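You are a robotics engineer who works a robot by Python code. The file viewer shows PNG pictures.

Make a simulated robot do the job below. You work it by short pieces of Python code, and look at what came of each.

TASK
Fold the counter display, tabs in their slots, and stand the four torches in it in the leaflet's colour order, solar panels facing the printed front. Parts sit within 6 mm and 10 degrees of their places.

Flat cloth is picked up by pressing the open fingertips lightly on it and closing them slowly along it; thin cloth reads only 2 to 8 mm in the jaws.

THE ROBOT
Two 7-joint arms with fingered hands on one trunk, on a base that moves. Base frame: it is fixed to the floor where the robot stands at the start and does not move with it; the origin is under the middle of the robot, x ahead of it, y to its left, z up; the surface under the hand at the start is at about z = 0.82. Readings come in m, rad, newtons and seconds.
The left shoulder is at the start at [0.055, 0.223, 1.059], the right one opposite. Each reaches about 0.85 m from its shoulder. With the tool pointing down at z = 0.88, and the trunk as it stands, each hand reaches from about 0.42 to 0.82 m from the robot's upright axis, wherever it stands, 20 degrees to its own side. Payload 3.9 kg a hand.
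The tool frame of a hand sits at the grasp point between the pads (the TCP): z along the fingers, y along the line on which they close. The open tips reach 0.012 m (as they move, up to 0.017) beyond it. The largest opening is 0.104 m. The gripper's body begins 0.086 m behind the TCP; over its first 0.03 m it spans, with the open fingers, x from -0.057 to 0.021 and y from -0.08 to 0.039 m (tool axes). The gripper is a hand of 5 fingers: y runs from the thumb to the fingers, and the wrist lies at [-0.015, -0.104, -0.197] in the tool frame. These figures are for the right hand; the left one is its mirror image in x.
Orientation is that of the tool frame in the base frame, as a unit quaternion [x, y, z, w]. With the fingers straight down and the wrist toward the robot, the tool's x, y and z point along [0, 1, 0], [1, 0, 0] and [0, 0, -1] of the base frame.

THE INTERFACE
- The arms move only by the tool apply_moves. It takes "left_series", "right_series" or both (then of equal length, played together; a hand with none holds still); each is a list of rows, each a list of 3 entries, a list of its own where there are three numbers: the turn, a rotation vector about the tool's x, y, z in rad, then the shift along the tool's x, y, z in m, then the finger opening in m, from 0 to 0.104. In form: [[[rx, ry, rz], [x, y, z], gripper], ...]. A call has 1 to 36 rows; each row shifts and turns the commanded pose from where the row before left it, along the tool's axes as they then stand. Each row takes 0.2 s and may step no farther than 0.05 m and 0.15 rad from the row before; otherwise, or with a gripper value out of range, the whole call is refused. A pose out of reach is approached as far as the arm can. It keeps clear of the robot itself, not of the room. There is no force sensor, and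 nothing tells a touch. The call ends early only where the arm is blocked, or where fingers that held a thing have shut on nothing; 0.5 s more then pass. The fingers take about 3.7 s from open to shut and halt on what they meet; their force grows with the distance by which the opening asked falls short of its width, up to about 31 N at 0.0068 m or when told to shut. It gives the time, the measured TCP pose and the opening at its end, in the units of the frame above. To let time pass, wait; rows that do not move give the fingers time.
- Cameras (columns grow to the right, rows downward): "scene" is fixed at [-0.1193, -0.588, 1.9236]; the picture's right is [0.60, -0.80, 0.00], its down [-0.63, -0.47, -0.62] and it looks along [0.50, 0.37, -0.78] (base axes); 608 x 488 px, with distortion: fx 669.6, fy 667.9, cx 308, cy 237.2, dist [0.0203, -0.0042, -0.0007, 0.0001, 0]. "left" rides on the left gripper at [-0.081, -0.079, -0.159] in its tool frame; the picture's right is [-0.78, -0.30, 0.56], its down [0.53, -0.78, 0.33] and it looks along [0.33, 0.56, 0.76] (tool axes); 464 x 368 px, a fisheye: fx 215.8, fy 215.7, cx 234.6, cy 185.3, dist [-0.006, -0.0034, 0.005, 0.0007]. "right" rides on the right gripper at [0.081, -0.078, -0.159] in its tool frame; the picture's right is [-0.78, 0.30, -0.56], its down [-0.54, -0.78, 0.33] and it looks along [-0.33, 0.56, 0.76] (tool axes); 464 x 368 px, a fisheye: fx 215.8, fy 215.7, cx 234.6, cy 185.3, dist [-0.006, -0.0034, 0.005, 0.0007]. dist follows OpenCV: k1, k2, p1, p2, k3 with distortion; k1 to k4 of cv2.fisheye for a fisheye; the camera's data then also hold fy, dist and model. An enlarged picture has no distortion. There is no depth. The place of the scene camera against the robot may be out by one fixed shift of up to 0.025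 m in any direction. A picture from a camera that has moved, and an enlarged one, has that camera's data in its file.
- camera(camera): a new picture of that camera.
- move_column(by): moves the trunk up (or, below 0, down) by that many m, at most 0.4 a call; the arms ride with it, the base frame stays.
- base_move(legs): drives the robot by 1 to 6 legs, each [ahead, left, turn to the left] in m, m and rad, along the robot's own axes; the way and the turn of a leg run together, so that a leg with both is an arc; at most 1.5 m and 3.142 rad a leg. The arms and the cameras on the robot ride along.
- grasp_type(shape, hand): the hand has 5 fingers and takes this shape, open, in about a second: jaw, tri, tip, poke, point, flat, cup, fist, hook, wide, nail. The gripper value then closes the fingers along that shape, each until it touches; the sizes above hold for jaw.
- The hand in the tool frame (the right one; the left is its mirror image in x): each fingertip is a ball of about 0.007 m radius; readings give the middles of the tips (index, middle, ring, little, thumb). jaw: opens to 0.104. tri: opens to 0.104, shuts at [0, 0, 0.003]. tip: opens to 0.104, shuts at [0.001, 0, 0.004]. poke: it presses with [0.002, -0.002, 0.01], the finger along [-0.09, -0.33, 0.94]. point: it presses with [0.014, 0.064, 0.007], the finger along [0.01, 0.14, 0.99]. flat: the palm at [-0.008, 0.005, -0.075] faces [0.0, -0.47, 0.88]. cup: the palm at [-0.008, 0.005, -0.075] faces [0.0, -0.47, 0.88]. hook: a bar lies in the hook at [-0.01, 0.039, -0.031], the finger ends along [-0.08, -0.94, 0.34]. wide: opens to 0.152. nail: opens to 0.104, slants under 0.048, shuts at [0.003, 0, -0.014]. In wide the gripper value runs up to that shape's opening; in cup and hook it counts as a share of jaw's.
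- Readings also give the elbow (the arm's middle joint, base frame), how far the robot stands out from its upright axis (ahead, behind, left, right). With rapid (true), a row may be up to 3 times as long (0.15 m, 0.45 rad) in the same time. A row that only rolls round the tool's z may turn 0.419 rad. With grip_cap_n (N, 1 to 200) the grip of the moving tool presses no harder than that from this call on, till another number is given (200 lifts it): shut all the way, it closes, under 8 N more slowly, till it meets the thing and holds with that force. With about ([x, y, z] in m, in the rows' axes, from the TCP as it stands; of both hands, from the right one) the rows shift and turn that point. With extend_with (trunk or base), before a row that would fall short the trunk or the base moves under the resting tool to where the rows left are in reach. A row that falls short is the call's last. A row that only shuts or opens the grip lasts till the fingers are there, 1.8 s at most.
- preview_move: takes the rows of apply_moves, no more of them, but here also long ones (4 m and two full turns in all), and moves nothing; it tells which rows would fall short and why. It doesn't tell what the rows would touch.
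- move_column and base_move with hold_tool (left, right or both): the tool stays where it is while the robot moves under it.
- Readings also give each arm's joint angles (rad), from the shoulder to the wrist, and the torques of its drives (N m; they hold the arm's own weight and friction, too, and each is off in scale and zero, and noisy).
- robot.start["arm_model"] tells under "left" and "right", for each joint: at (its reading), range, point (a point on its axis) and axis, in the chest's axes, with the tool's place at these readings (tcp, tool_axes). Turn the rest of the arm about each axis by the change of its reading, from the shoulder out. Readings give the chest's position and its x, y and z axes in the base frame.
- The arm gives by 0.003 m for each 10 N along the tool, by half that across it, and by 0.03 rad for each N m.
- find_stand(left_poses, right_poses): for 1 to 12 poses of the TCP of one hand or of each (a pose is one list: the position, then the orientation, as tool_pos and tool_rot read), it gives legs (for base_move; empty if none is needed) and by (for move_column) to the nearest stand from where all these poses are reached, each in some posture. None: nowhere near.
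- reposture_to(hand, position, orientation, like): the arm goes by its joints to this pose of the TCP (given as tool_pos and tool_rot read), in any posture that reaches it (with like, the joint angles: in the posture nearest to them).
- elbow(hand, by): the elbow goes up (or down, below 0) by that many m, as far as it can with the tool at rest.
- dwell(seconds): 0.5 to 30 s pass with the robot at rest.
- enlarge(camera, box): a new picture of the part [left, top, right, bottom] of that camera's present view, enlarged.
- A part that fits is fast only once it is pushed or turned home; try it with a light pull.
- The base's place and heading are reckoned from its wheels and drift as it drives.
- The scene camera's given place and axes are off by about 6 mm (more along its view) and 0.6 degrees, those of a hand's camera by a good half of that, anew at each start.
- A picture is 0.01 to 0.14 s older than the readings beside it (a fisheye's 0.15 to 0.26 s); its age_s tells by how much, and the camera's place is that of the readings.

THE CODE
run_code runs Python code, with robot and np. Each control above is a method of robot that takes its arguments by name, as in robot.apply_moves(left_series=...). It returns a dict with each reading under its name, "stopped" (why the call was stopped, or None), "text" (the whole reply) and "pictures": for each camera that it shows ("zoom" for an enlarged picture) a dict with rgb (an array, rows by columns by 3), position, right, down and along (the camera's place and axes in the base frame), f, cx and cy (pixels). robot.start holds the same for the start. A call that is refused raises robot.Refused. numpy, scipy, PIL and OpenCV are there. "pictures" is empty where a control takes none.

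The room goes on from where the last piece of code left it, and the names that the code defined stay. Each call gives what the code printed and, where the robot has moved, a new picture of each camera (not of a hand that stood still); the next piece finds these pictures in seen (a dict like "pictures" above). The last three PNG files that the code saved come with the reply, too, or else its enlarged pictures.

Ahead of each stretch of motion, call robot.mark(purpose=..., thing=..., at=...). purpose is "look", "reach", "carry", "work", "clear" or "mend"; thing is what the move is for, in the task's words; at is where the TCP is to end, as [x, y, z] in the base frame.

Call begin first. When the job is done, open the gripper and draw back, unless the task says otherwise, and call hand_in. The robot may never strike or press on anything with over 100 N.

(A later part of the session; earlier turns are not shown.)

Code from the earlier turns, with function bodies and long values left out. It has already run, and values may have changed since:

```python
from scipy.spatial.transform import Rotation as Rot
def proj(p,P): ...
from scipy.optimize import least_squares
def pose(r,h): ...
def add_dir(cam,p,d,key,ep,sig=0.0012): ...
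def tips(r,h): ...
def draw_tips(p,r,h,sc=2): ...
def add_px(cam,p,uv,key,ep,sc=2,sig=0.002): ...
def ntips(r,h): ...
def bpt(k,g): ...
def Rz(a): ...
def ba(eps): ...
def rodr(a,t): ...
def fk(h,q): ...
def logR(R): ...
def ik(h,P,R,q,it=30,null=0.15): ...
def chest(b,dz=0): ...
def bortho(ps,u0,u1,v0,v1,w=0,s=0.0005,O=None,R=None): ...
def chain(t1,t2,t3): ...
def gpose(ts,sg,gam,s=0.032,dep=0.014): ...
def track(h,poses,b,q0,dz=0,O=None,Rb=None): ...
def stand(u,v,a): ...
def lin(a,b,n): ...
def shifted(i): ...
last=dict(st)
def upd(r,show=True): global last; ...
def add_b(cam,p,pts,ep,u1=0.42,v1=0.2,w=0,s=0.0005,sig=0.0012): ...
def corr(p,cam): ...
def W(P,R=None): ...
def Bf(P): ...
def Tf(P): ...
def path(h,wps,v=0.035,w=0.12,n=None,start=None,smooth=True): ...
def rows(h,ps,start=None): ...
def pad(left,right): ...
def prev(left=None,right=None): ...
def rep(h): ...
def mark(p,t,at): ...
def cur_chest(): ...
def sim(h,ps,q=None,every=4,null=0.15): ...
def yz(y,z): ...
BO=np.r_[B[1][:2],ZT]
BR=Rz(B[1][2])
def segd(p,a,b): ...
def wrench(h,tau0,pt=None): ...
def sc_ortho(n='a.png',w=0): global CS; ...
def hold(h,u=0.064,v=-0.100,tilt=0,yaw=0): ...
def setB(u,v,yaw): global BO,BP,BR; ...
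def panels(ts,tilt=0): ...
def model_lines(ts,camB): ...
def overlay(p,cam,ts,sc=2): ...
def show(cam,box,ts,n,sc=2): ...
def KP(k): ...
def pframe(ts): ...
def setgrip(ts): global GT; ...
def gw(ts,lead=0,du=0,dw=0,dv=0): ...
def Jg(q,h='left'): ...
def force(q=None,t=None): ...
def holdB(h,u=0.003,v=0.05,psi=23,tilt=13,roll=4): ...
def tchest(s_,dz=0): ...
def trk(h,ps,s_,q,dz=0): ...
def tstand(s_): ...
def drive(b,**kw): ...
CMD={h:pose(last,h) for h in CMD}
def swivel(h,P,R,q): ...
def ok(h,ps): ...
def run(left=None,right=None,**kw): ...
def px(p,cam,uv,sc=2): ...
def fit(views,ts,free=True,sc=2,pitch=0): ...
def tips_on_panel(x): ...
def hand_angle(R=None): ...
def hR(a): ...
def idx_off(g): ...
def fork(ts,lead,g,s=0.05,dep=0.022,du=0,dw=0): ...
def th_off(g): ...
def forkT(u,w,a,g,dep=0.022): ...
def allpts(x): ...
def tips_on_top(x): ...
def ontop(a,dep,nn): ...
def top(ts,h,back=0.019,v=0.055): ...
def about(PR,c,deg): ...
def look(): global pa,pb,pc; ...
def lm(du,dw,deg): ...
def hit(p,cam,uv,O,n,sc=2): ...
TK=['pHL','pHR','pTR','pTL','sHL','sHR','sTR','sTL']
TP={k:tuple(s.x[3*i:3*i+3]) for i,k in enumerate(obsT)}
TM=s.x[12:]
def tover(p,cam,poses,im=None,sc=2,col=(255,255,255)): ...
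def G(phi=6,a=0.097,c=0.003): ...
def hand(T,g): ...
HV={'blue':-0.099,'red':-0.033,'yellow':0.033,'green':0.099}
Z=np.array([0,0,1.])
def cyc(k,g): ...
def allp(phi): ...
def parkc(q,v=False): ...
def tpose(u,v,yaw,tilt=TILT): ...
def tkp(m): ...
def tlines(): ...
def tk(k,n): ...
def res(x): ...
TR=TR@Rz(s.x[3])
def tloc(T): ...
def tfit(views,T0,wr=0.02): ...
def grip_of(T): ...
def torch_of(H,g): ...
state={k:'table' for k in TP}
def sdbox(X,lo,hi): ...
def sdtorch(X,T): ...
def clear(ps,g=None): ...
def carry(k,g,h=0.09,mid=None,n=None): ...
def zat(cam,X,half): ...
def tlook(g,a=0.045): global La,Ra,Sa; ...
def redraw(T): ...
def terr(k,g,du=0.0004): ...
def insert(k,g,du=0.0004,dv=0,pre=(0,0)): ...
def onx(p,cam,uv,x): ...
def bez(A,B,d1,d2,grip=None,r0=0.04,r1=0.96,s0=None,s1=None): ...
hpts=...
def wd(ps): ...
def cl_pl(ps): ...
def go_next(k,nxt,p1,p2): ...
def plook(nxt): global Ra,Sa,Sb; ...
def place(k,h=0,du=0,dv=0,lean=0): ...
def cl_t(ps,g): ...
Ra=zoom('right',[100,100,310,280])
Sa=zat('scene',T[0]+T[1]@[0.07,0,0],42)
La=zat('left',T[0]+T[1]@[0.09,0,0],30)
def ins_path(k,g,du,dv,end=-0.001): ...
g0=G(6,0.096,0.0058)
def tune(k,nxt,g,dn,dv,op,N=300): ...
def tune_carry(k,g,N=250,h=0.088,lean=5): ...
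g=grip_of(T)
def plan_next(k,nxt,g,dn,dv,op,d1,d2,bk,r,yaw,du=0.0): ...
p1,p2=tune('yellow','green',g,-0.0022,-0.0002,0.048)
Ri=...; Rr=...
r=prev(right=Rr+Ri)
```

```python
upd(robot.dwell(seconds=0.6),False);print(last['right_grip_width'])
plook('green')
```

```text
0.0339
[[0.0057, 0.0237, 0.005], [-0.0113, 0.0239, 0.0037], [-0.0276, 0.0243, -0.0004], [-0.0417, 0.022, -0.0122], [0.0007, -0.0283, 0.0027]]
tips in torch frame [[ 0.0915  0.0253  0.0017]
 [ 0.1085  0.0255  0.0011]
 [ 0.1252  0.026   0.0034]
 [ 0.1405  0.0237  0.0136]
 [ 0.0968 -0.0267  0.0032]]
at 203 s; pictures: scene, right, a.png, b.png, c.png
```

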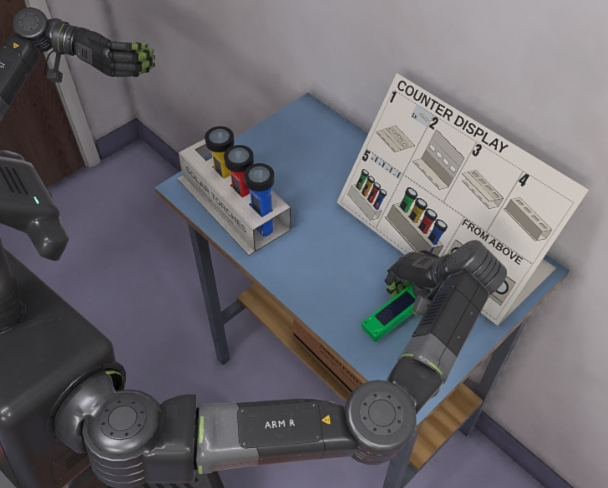

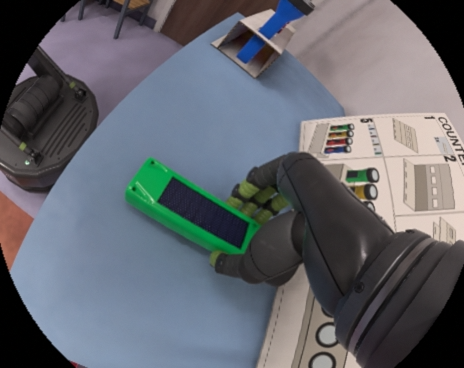

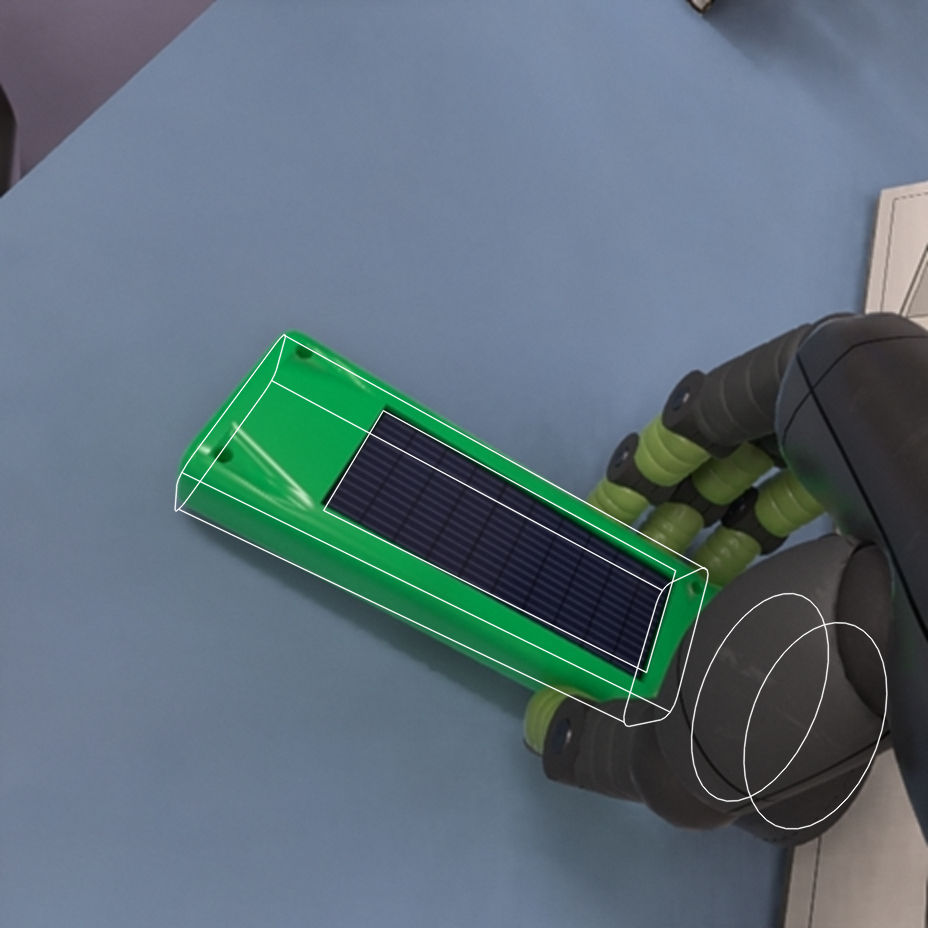

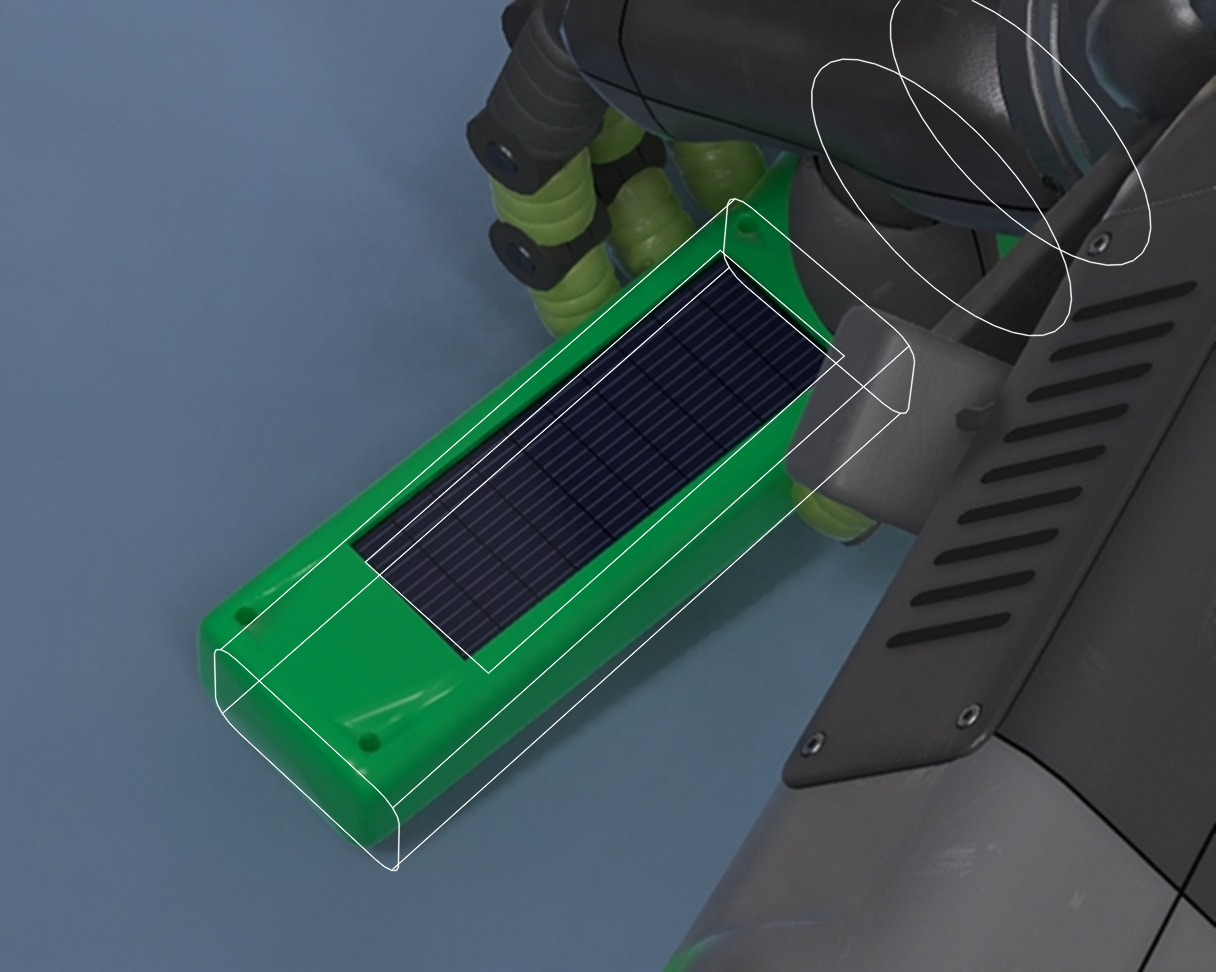

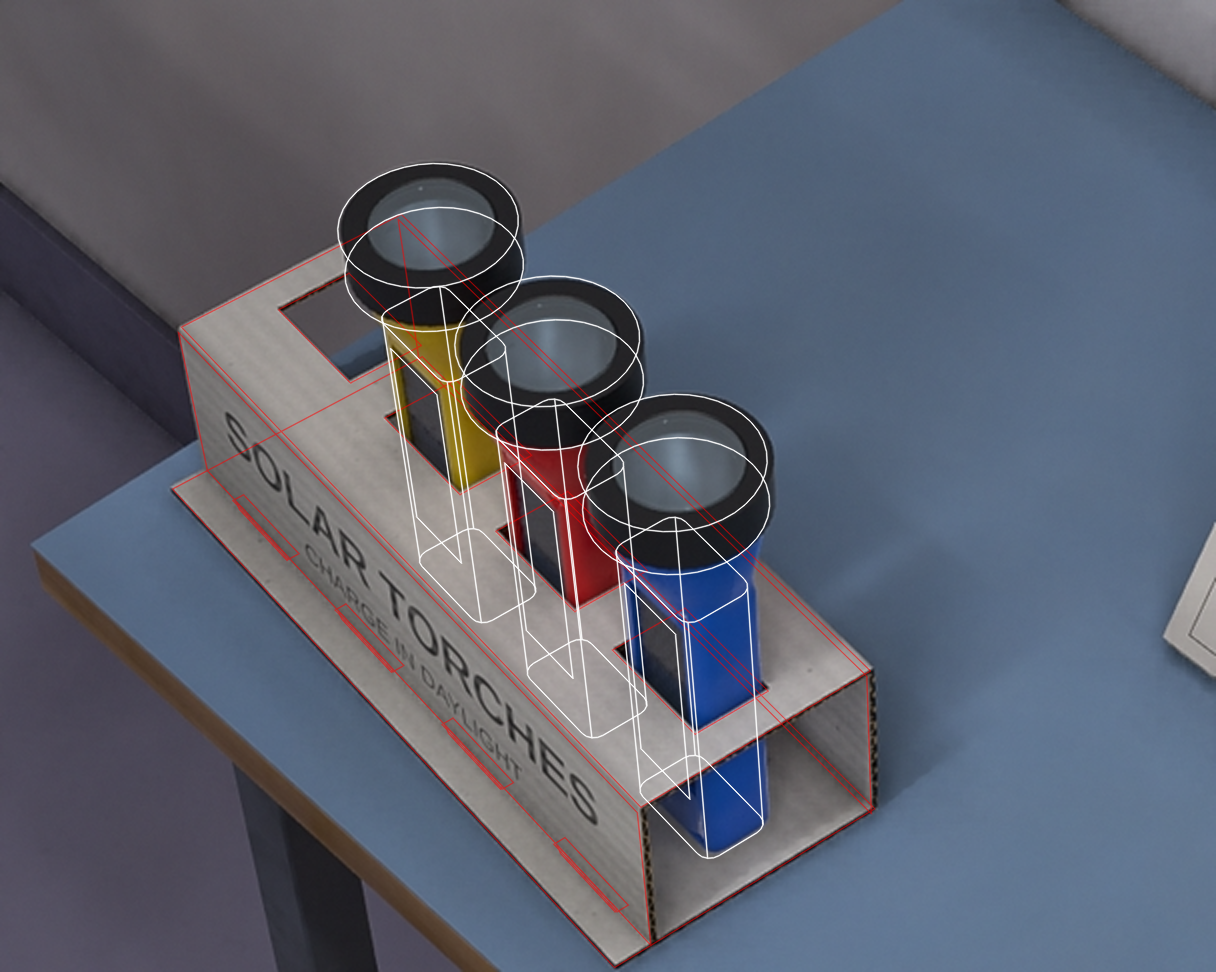

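```python
T=tfit([(Ra,'right',{'pTL':(386,405),'pTR':(324,503),'pHL':(671,577),'pHR':(639,678)}),(Sa,'scene',{'pTL':(349,545),'pTR':(465,660),'pHL':(727,254)})],tpose(*TP['green']),wr=0.1)
g=grip_of(T);print(g);state['green']='hand'
Rr=tune_carry('green',g,N=250);clear(Rr,g);sim('right',Rr,null=0.01,every=4)
LT=tips(last,'left');print('to left tips',min(np.linalg.norm((a[0]+hpts@a[1].T)[:,None]-LT[None],axis=2).min() for a in Rr))
```

```text
tfit [-0.25 -0.76 -1.32 -0.09  0.04 -3.11] rms 0.55
(array([0.0979, 0.0022, 0.0073]), array([[-0.9926, -0.0562, -0.108 ],
       [-0.0564,  0.9984, -0.0005],
       [ 0.1079,  0.0056, -0.9941]]))
(np.float64(-0.015184949498039496), np.float64(0.5071600878069459), np.float64(0.015315050501960505), 29, [-0.046421552711469714, 0, 0.3322606227110715], array([-0.0726,  0.0652,  0.1986]), 0.563941319323846, 0.9433575414713291)
0 [ 0.091 -0.427  0.035] {'hand': [('table', 27), ('leaf', 49), ('box', 232)], 'torch': [('table', 7), ('leaf', 22), ('box', 269)]}
1 [ 0.088 -0.425  0.059] {'hand': [('table', 51), ('leaf', 60), ('box', 230)], 'torch': [('table', 32), ('leaf', 32), ('box', 267)]}
2 [ 0.084 -0.421  0.083] {'hand': [('leaf', 70), ('table', 75), ('box', 229)], 'torch': [('leaf', 42), ('table', 55), ('box', 263)]}
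3 [ 0.078 -0.411  0.113] {'hand': [('leaf', 84), ('table', 105), ('box', 227)], 'torch': [('leaf', 56), ('table', 86), ('box', 255)]}
4 [ 0.071 -0.394  0.148] {'hand': [('leaf', 100), ('table', 140), ('blue', 213)], 'torch': [('leaf', 73), ('table', 120), ('box', 243)]}
5 [ 0.064 -0.372  0.179] {'hand': [('leaf', 116), ('table', 171), ('blue', 194)], 'torch': [('leaf', 88), ('table', 152), ('blue', 224)]}
6 [ 0.057 -0.346  0.207] {'hand': [('leaf', 131), ('blue', 175), ('table', 199)], 'torch': [('leaf', 103), ('table', 180), ('blue', 199)]}
7 [ 0.05  -0.316  0.232] {'hand': [('leaf', 144), ('blue', 155), ('box', 202)], 'torch': [('leaf', 116), ('blue', 174), ('table', 204)]}
8 [ 0.044 -0.283  0.252] {'hand': [('blue', 135), ('leaf', 156), ('red', 193)], 'torch': [('leaf', 129), ('blue', 150), ('box', 200)]}
9 [ 0.038 -0.249  0.27 ] {'hand': [('blue', 120), ('leaf', 167), ('red', 171)], 'torch': [('blue', 130), ('leaf', 139), ('red', 187)]}
10 [ 0.032 -0.213  0.284] {'hand': [('blue', 114), ('red', 151), ('leaf', 177)], 'torch': [('blue', 115), ('leaf', 149), ('red', 163)]}
11 [ 0.026 -0.176  0.295] {'hand': [('blue', 116), ('red', 136), ('yellow', 180)], 'torch': [('blue', 110), ('red', 144), ('leaf', 157)]}
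12 [ 0.021 -0.138  0.303] {'hand': [('blue', 124), ('red', 128), ('yellow', 159)], 'torch': [('blue', 112), ('red', 129), ('leaf', 164)]}
13 [ 0.017 -0.099  0.308] {'hand': [('blue', 129), ('red', 129), ('yellow', 143)], 'torch': [('blue', 111), ('red', 121), ('yellow', 149)]}
14 [ 0.014 -0.061  0.31 ] {'hand': [('red', 131), ('blue', 132), ('yellow', 133)], 'torch': [('blue', 117), ('red', 117), ('yellow', 132)]}
15 [ 0.011 -0.03   0.309] {'hand': [('yellow', 129), ('red', 129), ('blue', 132)], 'torch': [('red', 114), ('blue', 118), ('yellow', 119)]}
16 [ 0.01  -0.006  0.307] {'hand': [('yellow', 124), ('red', 129), ('blue', 132)], 'torch': [('red', 106), ('yellow', 108), ('blue', 118)]}
17 [0.009 0.013 0.303] {'hand': [('yellow', 119), ('red', 127), ('blue', 133)], 'torch': [('yellow', 97), ('red', 98), ('blue', 120)]}
18 [0.009 0.031 0.299] {'hand': [('yellow', 115), ('red', 124), ('blue', 136)], 'torch': [('yellow', 86), ('red', 91), ('blue', 121)]}
19 [0.009 0.046 0.294] {'hand': [('yellow', 110), ('red', 121), ('blue', 140)], 'torch': [('yellow', 73), ('red', 84), ('blue', 123)]}
20 [0.01  0.061 0.288] {'hand': [('yellow', 106), ('red', 118), ('blue', 144)], 'torch': [('yellow', 60), ('red', 78), ('blue', 125)]}
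21 [0.011 0.073 0.282] {'hand': [('yellow', 103), ('red', 116), ('blue', 147)], 'torch': [('yellow', 46), ('red', 75), ('box', 120)]}
22 [0.012 0.085 0.274] {'hand': [('yellow', 101), ('red', 114), ('blue', 151)], 'torch': [('yellow', 33), ('red', 74), ('box', 107)]}
23 [0.014 0.096 0.264] {'hand': [('yellow', 96), ('red', 111), ('blue', 153)], 'torch': [('yellow', 24), ('red', 76), ('box', 95)]}
24 [0.017 0.105 0.253] {'hand': [('yellow', 87), ('red', 108), ('blue', 155)], 'torch': [('yellow', 19), ('red', 80), ('box', 82)]}
25 [0.02  0.113 0.239] {'hand': [('yellow', 75), ('red', 102), ('box', 148)], 'torch': [('yellow', 20), ('box', 68), ('red', 85)]}
26 [0.027 0.117 0.218] {'hand': [('yellow', 56), ('red', 93), ('box', 129)], 'torch': [('yellow', 24), ('box', 49), ('red', 90)]}
27 [0.035 0.115 0.195] {'hand': [('yellow', 33), ('red', 78), ('box', 106)], 'torch': [('yellow', 25), ('box', 26), ('red', 91)]}
28 [0.038 0.113 0.185] {'hand': [('yellow', 23), ('red', 71), ('box', 96)], 'torch': [('box', 16), ('yellow', 23), ('red', 89)]}
0 [ 1.59  0.84 -1.33  1.01  2.04 -1.45 -1.28] 0.0 elbow [-0.19 -0.59  0.21] wrist [ 0.1  -0.53  0.23]
4 [ 1.76  0.83 -1.26  1.13  2.02 -1.58 -1.05] 0.0 elbow [-0.19 -0.59  0.25] wrist [ 0.08 -0.5   0.35]
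8 [ 1.94  0.63 -1.21  1.17  2.02 -1.62 -0.73] 0.0 elbow [-0.16 -0.54  0.3 ] wrist [ 0.05 -0.39  0.45]
12 [ 2.04  0.3  -1.2   1.03  1.97 -1.56 -0.53] 0.0 elbow [-0.14 -0.43  0.34] wrist [ 0.03 -0.24  0.5 ]
16 [ 2.11  0.03 -1.27  1.02  1.75 -1.36 -0.45] 0.0 elbow [-0.15 -0.35  0.37] wrist [-0.03 -0.1   0.5 ]
20 [ 2.15 -0.06 -1.44  1.24  1.34 -1.13 -0.27] 0.0 elbow [-0.16 -0.32  0.38] wrist [-0.12 -0.03  0.45]
24 [ 2.13 -0.18 -1.66  1.38  0.79 -1.06 -0.  ] 0.0 elbow [-0.17 -0.28  0.36] wrist [-0.17  0.02  0.35]
28 [ 1.96 -0.23 -1.82  1.4   0.35 -1.09  0.15] 0.0 elbow [-0.15 -0.26  0.31] wrist [-0.16  0.03  0.24]
to left tips 0.09305873922025462
at 203 s; pictures: none, as the robot has not moved
```

```python
g=(np.array([0.0976,0.0017,0.006]),g[1])
A=CMD['right'];H=hand(place('green',0.088,-0.0003,-0.0005,5),g)
w=bez(A,H,[-0.03,0,0.18],[-0.075,0.07,0.17],None,0.48,1.0,0.025,0.024);Rr=path('right',w,w=0.12);cc=cl_t(w,g);print(len(Rr),cc.min(0))
if ok('right',Rr) and cc.min()>0.014:
    mark('carry','green torch',hand(place('green'),g)[0]);run(right=Rr);print(last['right_fingertips']);T=tlook(g)
```

```text
25 [0.0232 0.0228 0.0161 0.0208]
sim right 0.0 [ 1.82 -0.2  -1.67  1.39  0.25 -1.14 -0.01]
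["right joints allow a turn about the tool's z of: [1.396, -0.698]"]
t 208.7 chest [-0.019   0.0193  1.0646]
right B [0.0547 0.1123 0.1868] err(B,mm) [0.  1.9 1.8] rot err(B,deg) [0.4 0.  0.2] grip 0.0325 
   q [ 1.852 -0.204 -1.696  1.4    0.274 -1.129  0.021] tau [16.21  1.69  7.04 -0.98 -1.21 -0.22  0.11] elbow [-0.0963 -0.2904  0.277 ]
[[0.0064, 0.0227, 0.004], [-0.0113, 0.0239, 0.0037], [-0.0266, 0.0234, 0.0003], [-0.0403, 0.0206, -0.0121], [0.001, -0.0294, 0.0031]]
tail B [0.0607 0.1029 0.0897] rot dev (B,deg) [-4.55  0.03  0.2 ]
at 209 s; pictures: scene, right, a.png, b.png, c.png
```

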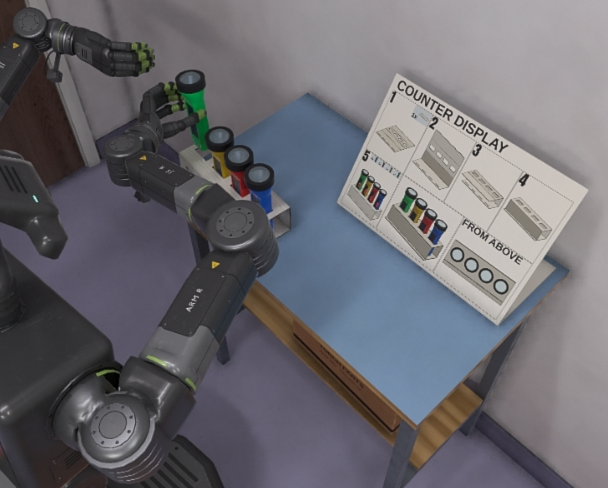

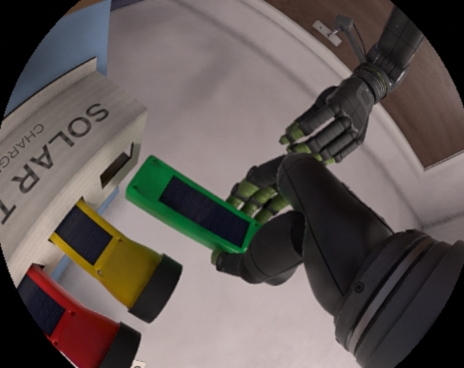

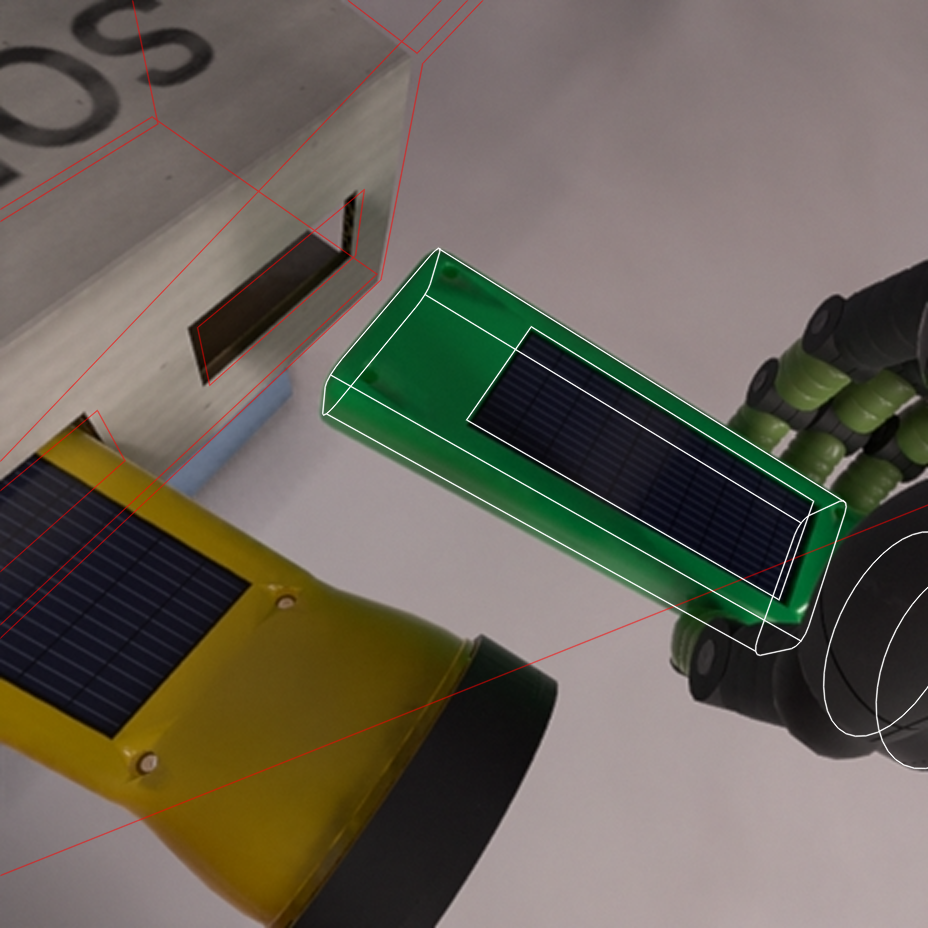

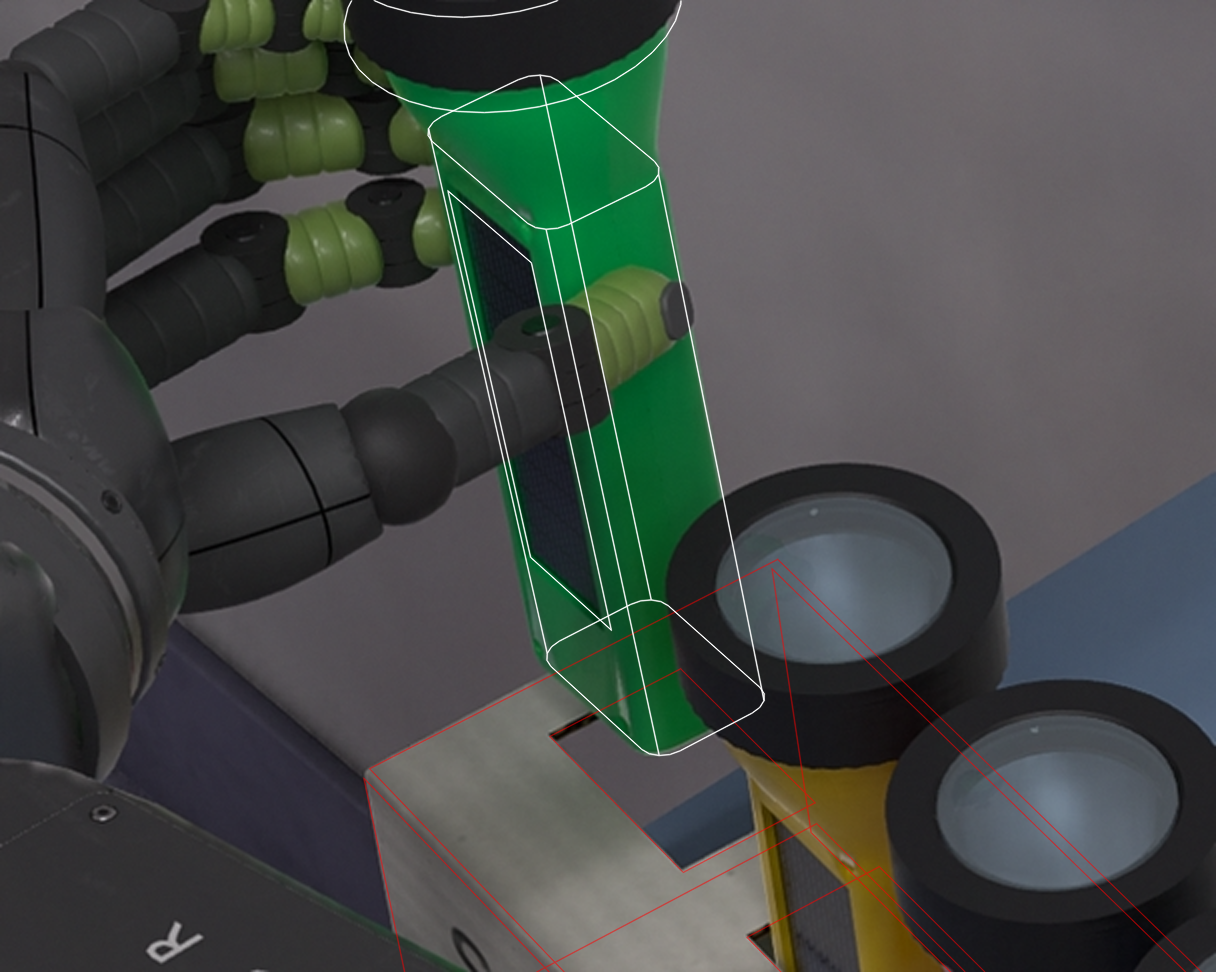

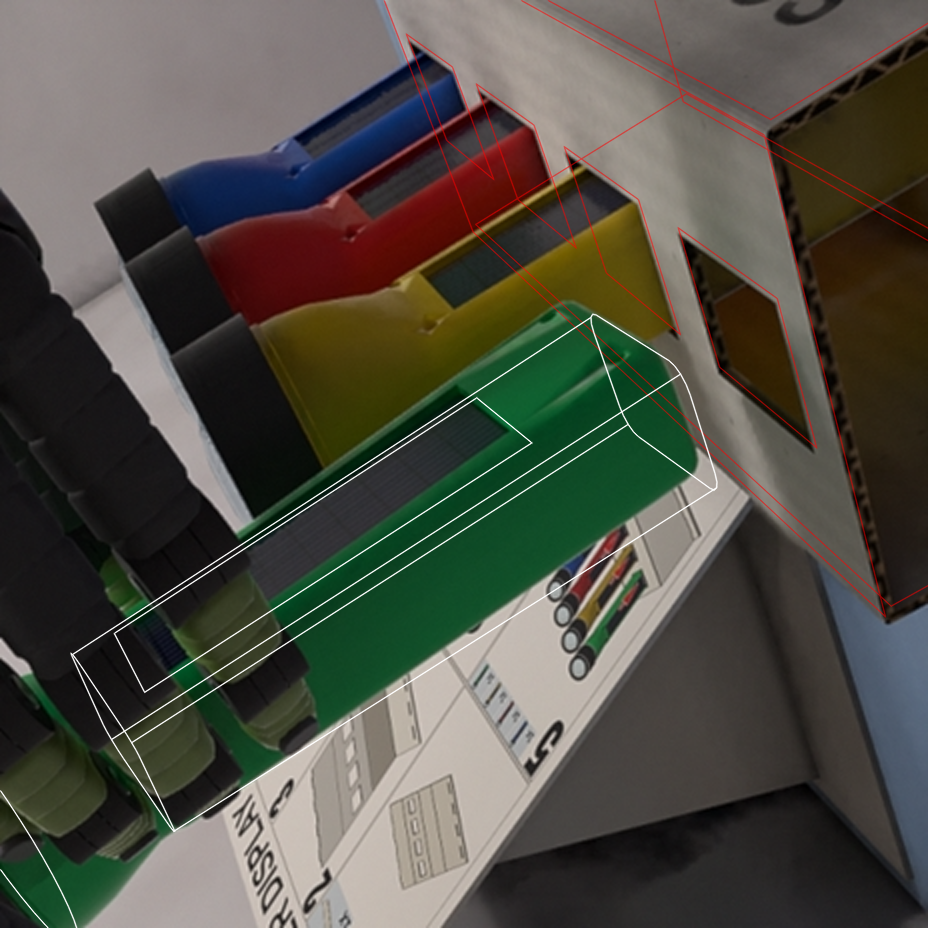

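```python
def jfit(k,views,T0):
    K=tkp(TM);HC={n:BO+BR@[0.0614+su*0.0145,HV[k]+sv*0.0225,0.07] for n,su,sv in(('FR',-1,-1),('FL',-1,1),('BL',1,1),('BR',1,-1))}
    def res(x):
        R=T0[1]@Rot.from_rotvec(np.radians(x[3:6])).as_matrix();O=T0[0]+T0[1]@(x[:3]/1000+[0.1,0,0])-R@[0.1,0,0];out=[]
        for i,(p,cam,pts,w) in enumerate(views):
            q=corr(p,cam);q['position']=q['position']+BR@x[6+3*i:9+3*i]/1000
            for n,uv in pts.items():
                X=HC[n] if n in HC else O+R@K[TK.index(n)];out+=list(w*((proj(q,X)[0]+.5)*2-.5-uv)/2*((X-q['position'])@q['along'])/q['f']*1000)
        res.T=(O,R);return np.r_[out,0.05*x[:6],0.25*x[6:]]
    s=least_squares(res,np.zeros(6+3*len(views)));res(s.x);print('jfit',s.x.round(2),'rms',np.sqrt(np.mean(s.fun**2)).round(2));return res.T
T=jfit('green',[(Ra,'right',{'FR':(188,330),'FL':(356,191),'BL':(350,257),'BR':(203,386),'pTL':(529,329),'pTR':(465,424),'pHL':(814,503),'pHR':(783,603)},1),
(La,'left',{'FR':(682,232),'FL':(776,302),'BL':(812,445),'BR':(721,369),'pTL':(509,432),'pTR':(457,387)},1),
(Sa,'scene',{'FL':(552,735),'FR':(683,868),'pTR':(605,622),'pHR':(529,249)},0.6)],T)
redraw(T);print(grip_of(T))
```

```text
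jfit [ 1.75 -0.15  1.31  0.15  1.29  1.01 -1.01  0.58  1.29 -0.35  0.81  0.05
 -0.71 -0.09 -0.52] rms 0.32
tail B [0.0571 0.1011 0.0916] rot dev (B,deg) [-5.57  1.33  0.3 ]
(array([0.0958, 0.0019, 0.0046]), array([[-0.9956, -0.0386, -0.0856],
       [-0.0386,  0.9993, -0.0014],
       [ 0.0856,  0.002 , -0.9963]]))
at 209 s; pictures: a.png, b.png, c.png
```

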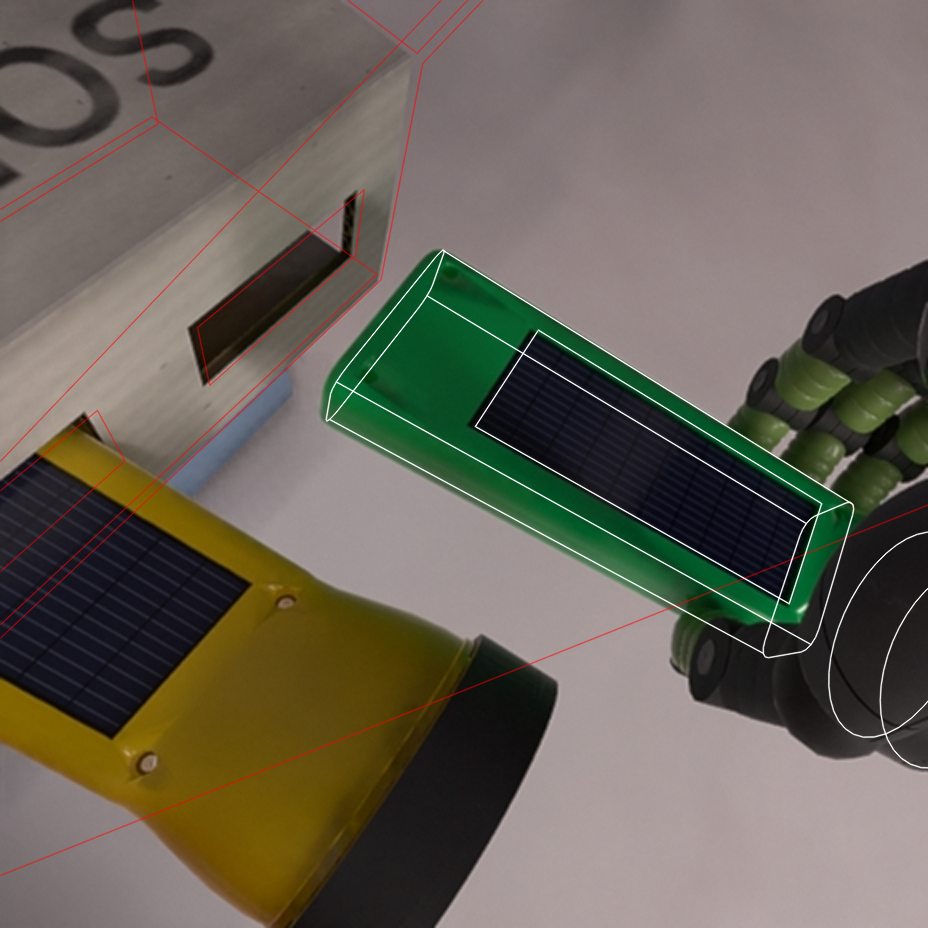

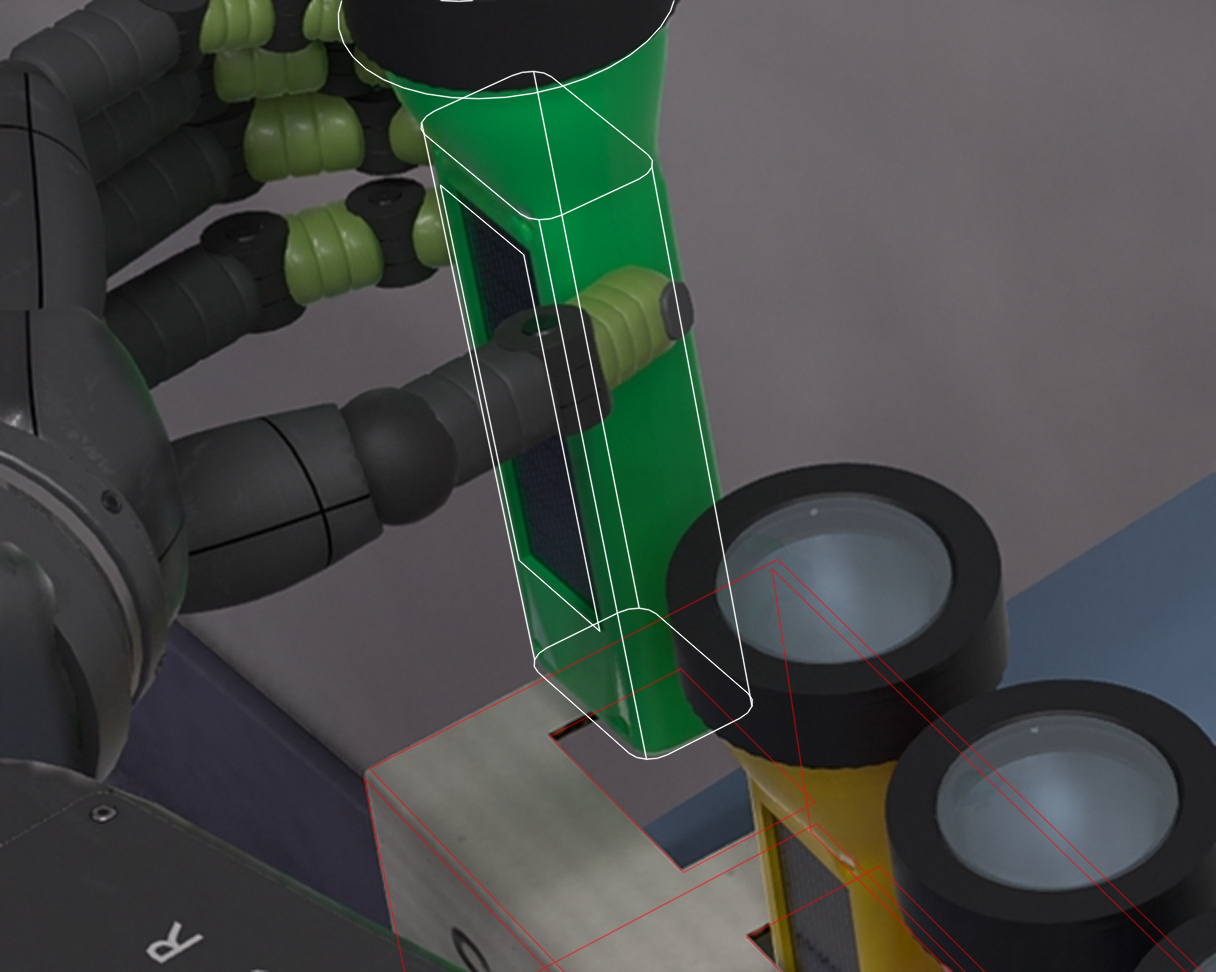

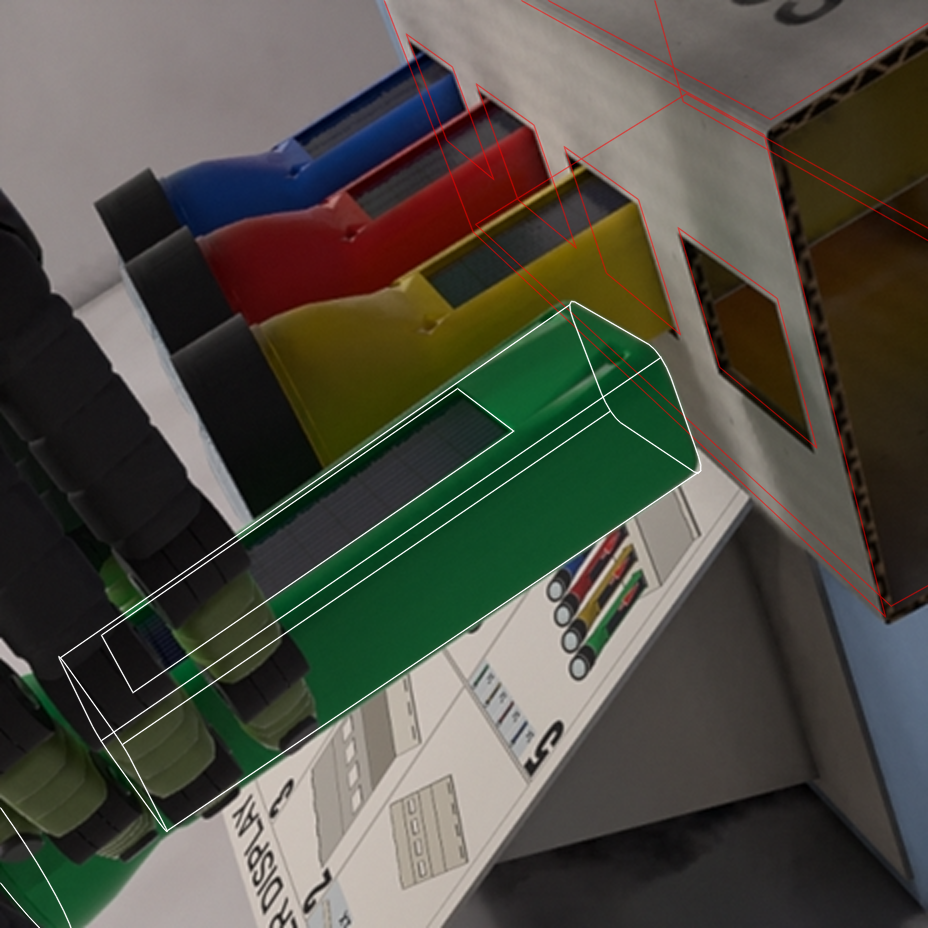

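```python
gm=grip_of(T);P,R=CMD['right'];g=(T[1].T@(P-T[0]),T[1].T@R)
run(right=path('right',[hand(place('green',0.0765,0,0,5),g)],n=2))
T=tlook(gm)
```

```text
["right joints allow a turn about the tool's z of: [1.396, -0.698]"]
t 209.6 chest [-0.0182  0.0188  1.0672]
right B [0.0554 0.11   0.1716] err(B,mm) [-1.1  1.9  1.7] rot err(B,deg) [0.2 0.3 0.1] grip 0.0325 
   q [ 1.766 -0.199 -1.677  1.405  0.175 -1.152  0.003] tau [15.79  0.75  7.87 -0.69 -1.46 -0.06  0.17] elbow [-0.0914 -0.2902  0.2515]
tail B [0.0596 0.0994 0.0764] rot dev (B,deg) [-5.19  0.23 -0.1 ]
at 210 s; pictures: scene, right, a.png, b.png, c.png
```

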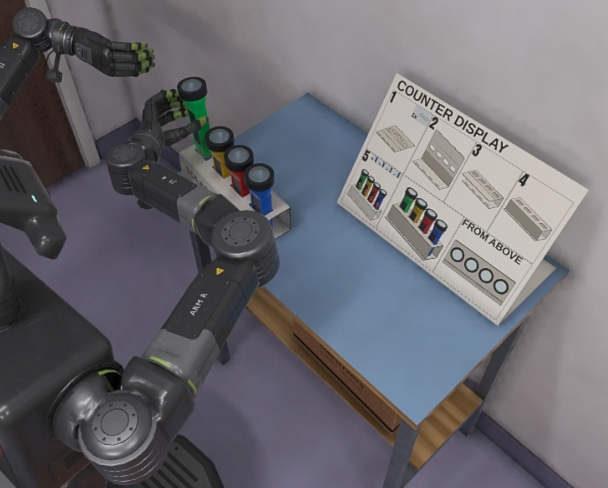

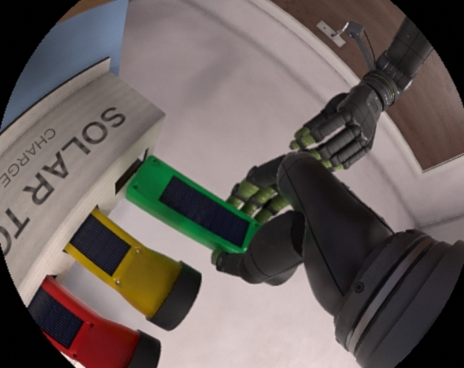

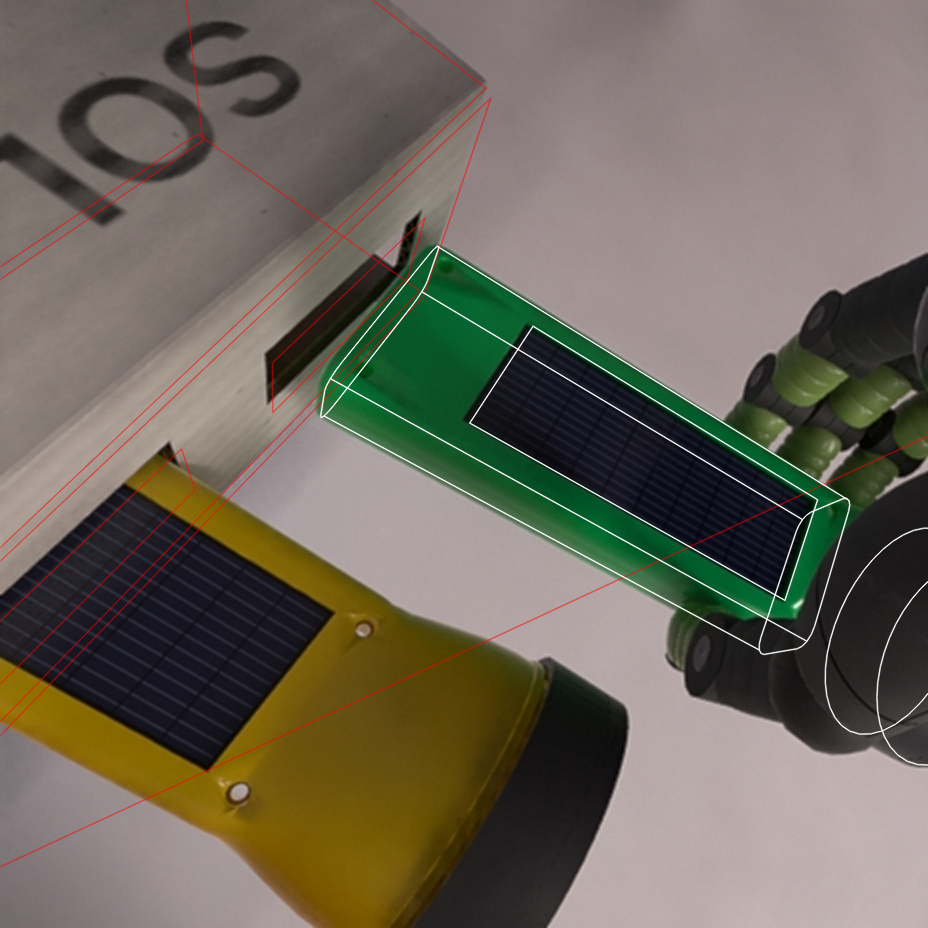

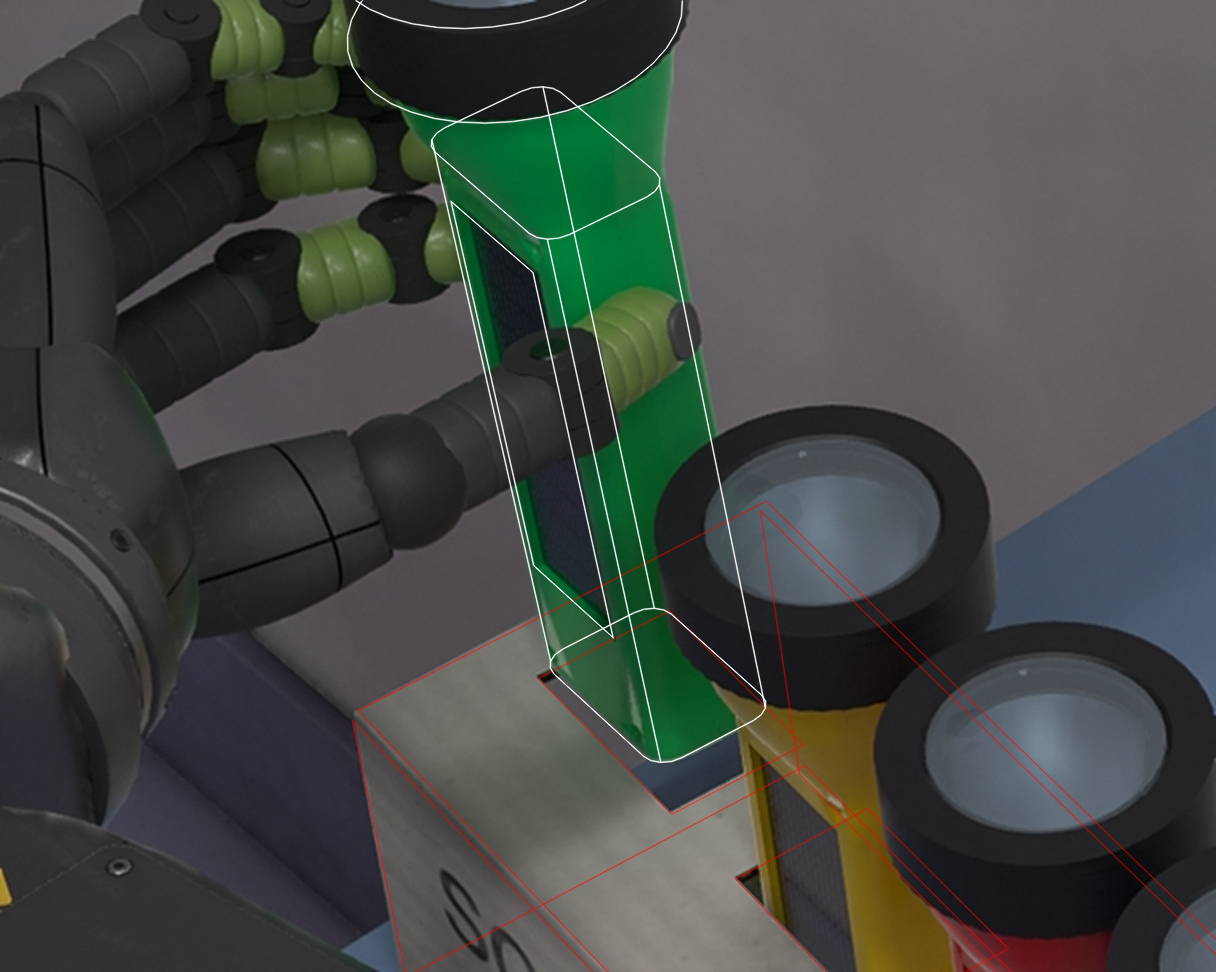

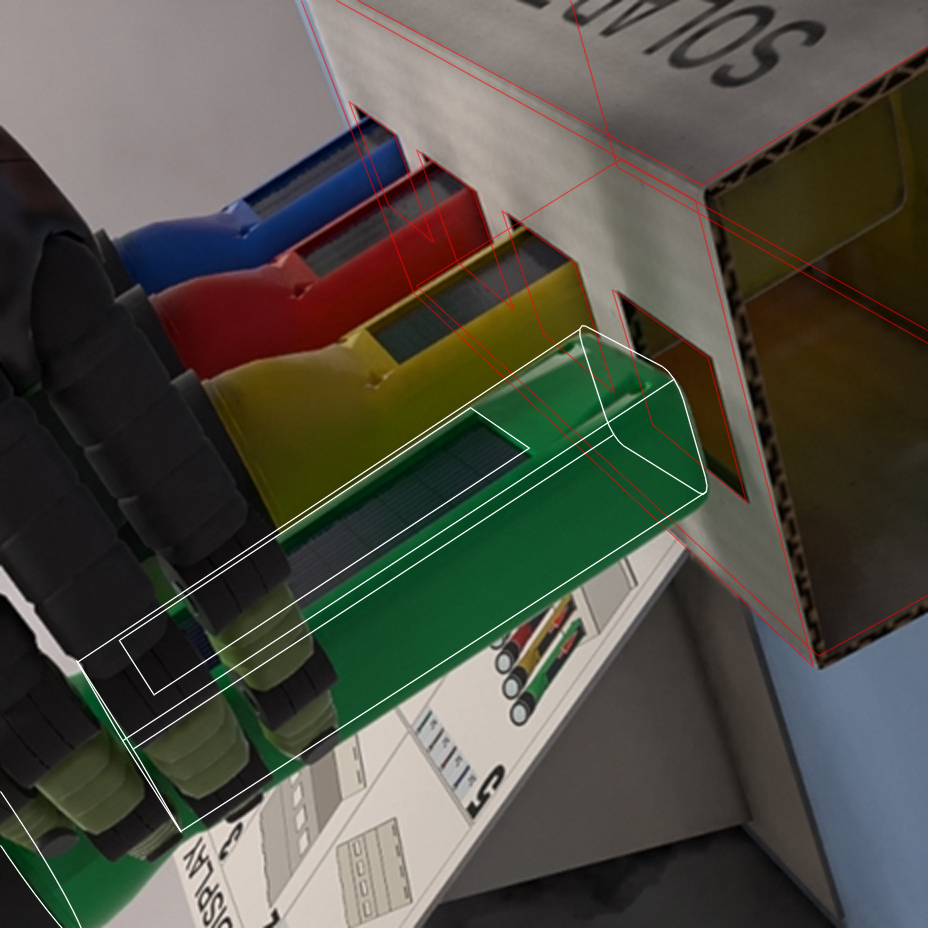

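```python
w=[(*hand(place('green',h,0,0,l),g),None,s) for h,l,s in((0.063,5,0.006),(0.03,5,0.016),(0.015,2.5,0.012),(0.004,0,0.01),(0.0,0,0.006))]
Rr=path('right',w);print(len(Rr),(cl_t(Rr,g)*1000).round(0)[:,[0,3]].T)
if ok('right',Rr):run(right=Rr)
print(last['right_fingertips']);T=tlook(gm,0.07)
```

```text
9 [[24. 24. 24. 23. 22. 15. 12.  9.  9.]
 [ 8.  7.  7.  5.  8.  7.  5.  4.  4.]]
sim right 0.0 [ 1.41 -0.15 -1.58  1.42 -0.21 -1.12 -0.02]
["right joints allow a turn about the tool's z of: [1.222, -1.047]"]
t 211.9 chest [-0.0187  0.0184  1.0667]
right B [0.055  0.101  0.0966] err(B,mm) [-1.4  1.8  2.8] rot err(B,deg) [ 0.2 -0.3  0.1] grip 0.0326 
   q [ 1.457 -0.159 -1.618  1.403 -0.187 -1.126  0.028] tau [13.03 -1.33  6.14  0.66 -0.36  0.12  0.29] elbow [-0.0964 -0.3039  0.1524]
[[0.0063, 0.023, 0.0044], [-0.0113, 0.0239, 0.0037], [-0.0266, 0.0234, 0.0003], [-0.0416, 0.0227, -0.0129], [-0.0008, -0.0293, 0.003]]
tail B [0.0602 0.0987 0.0009] rot dev (B,deg) [-0.2  -0.33 -0.11]
at 212 s; pictures: scene, right, a.png, b.png, c.png
```

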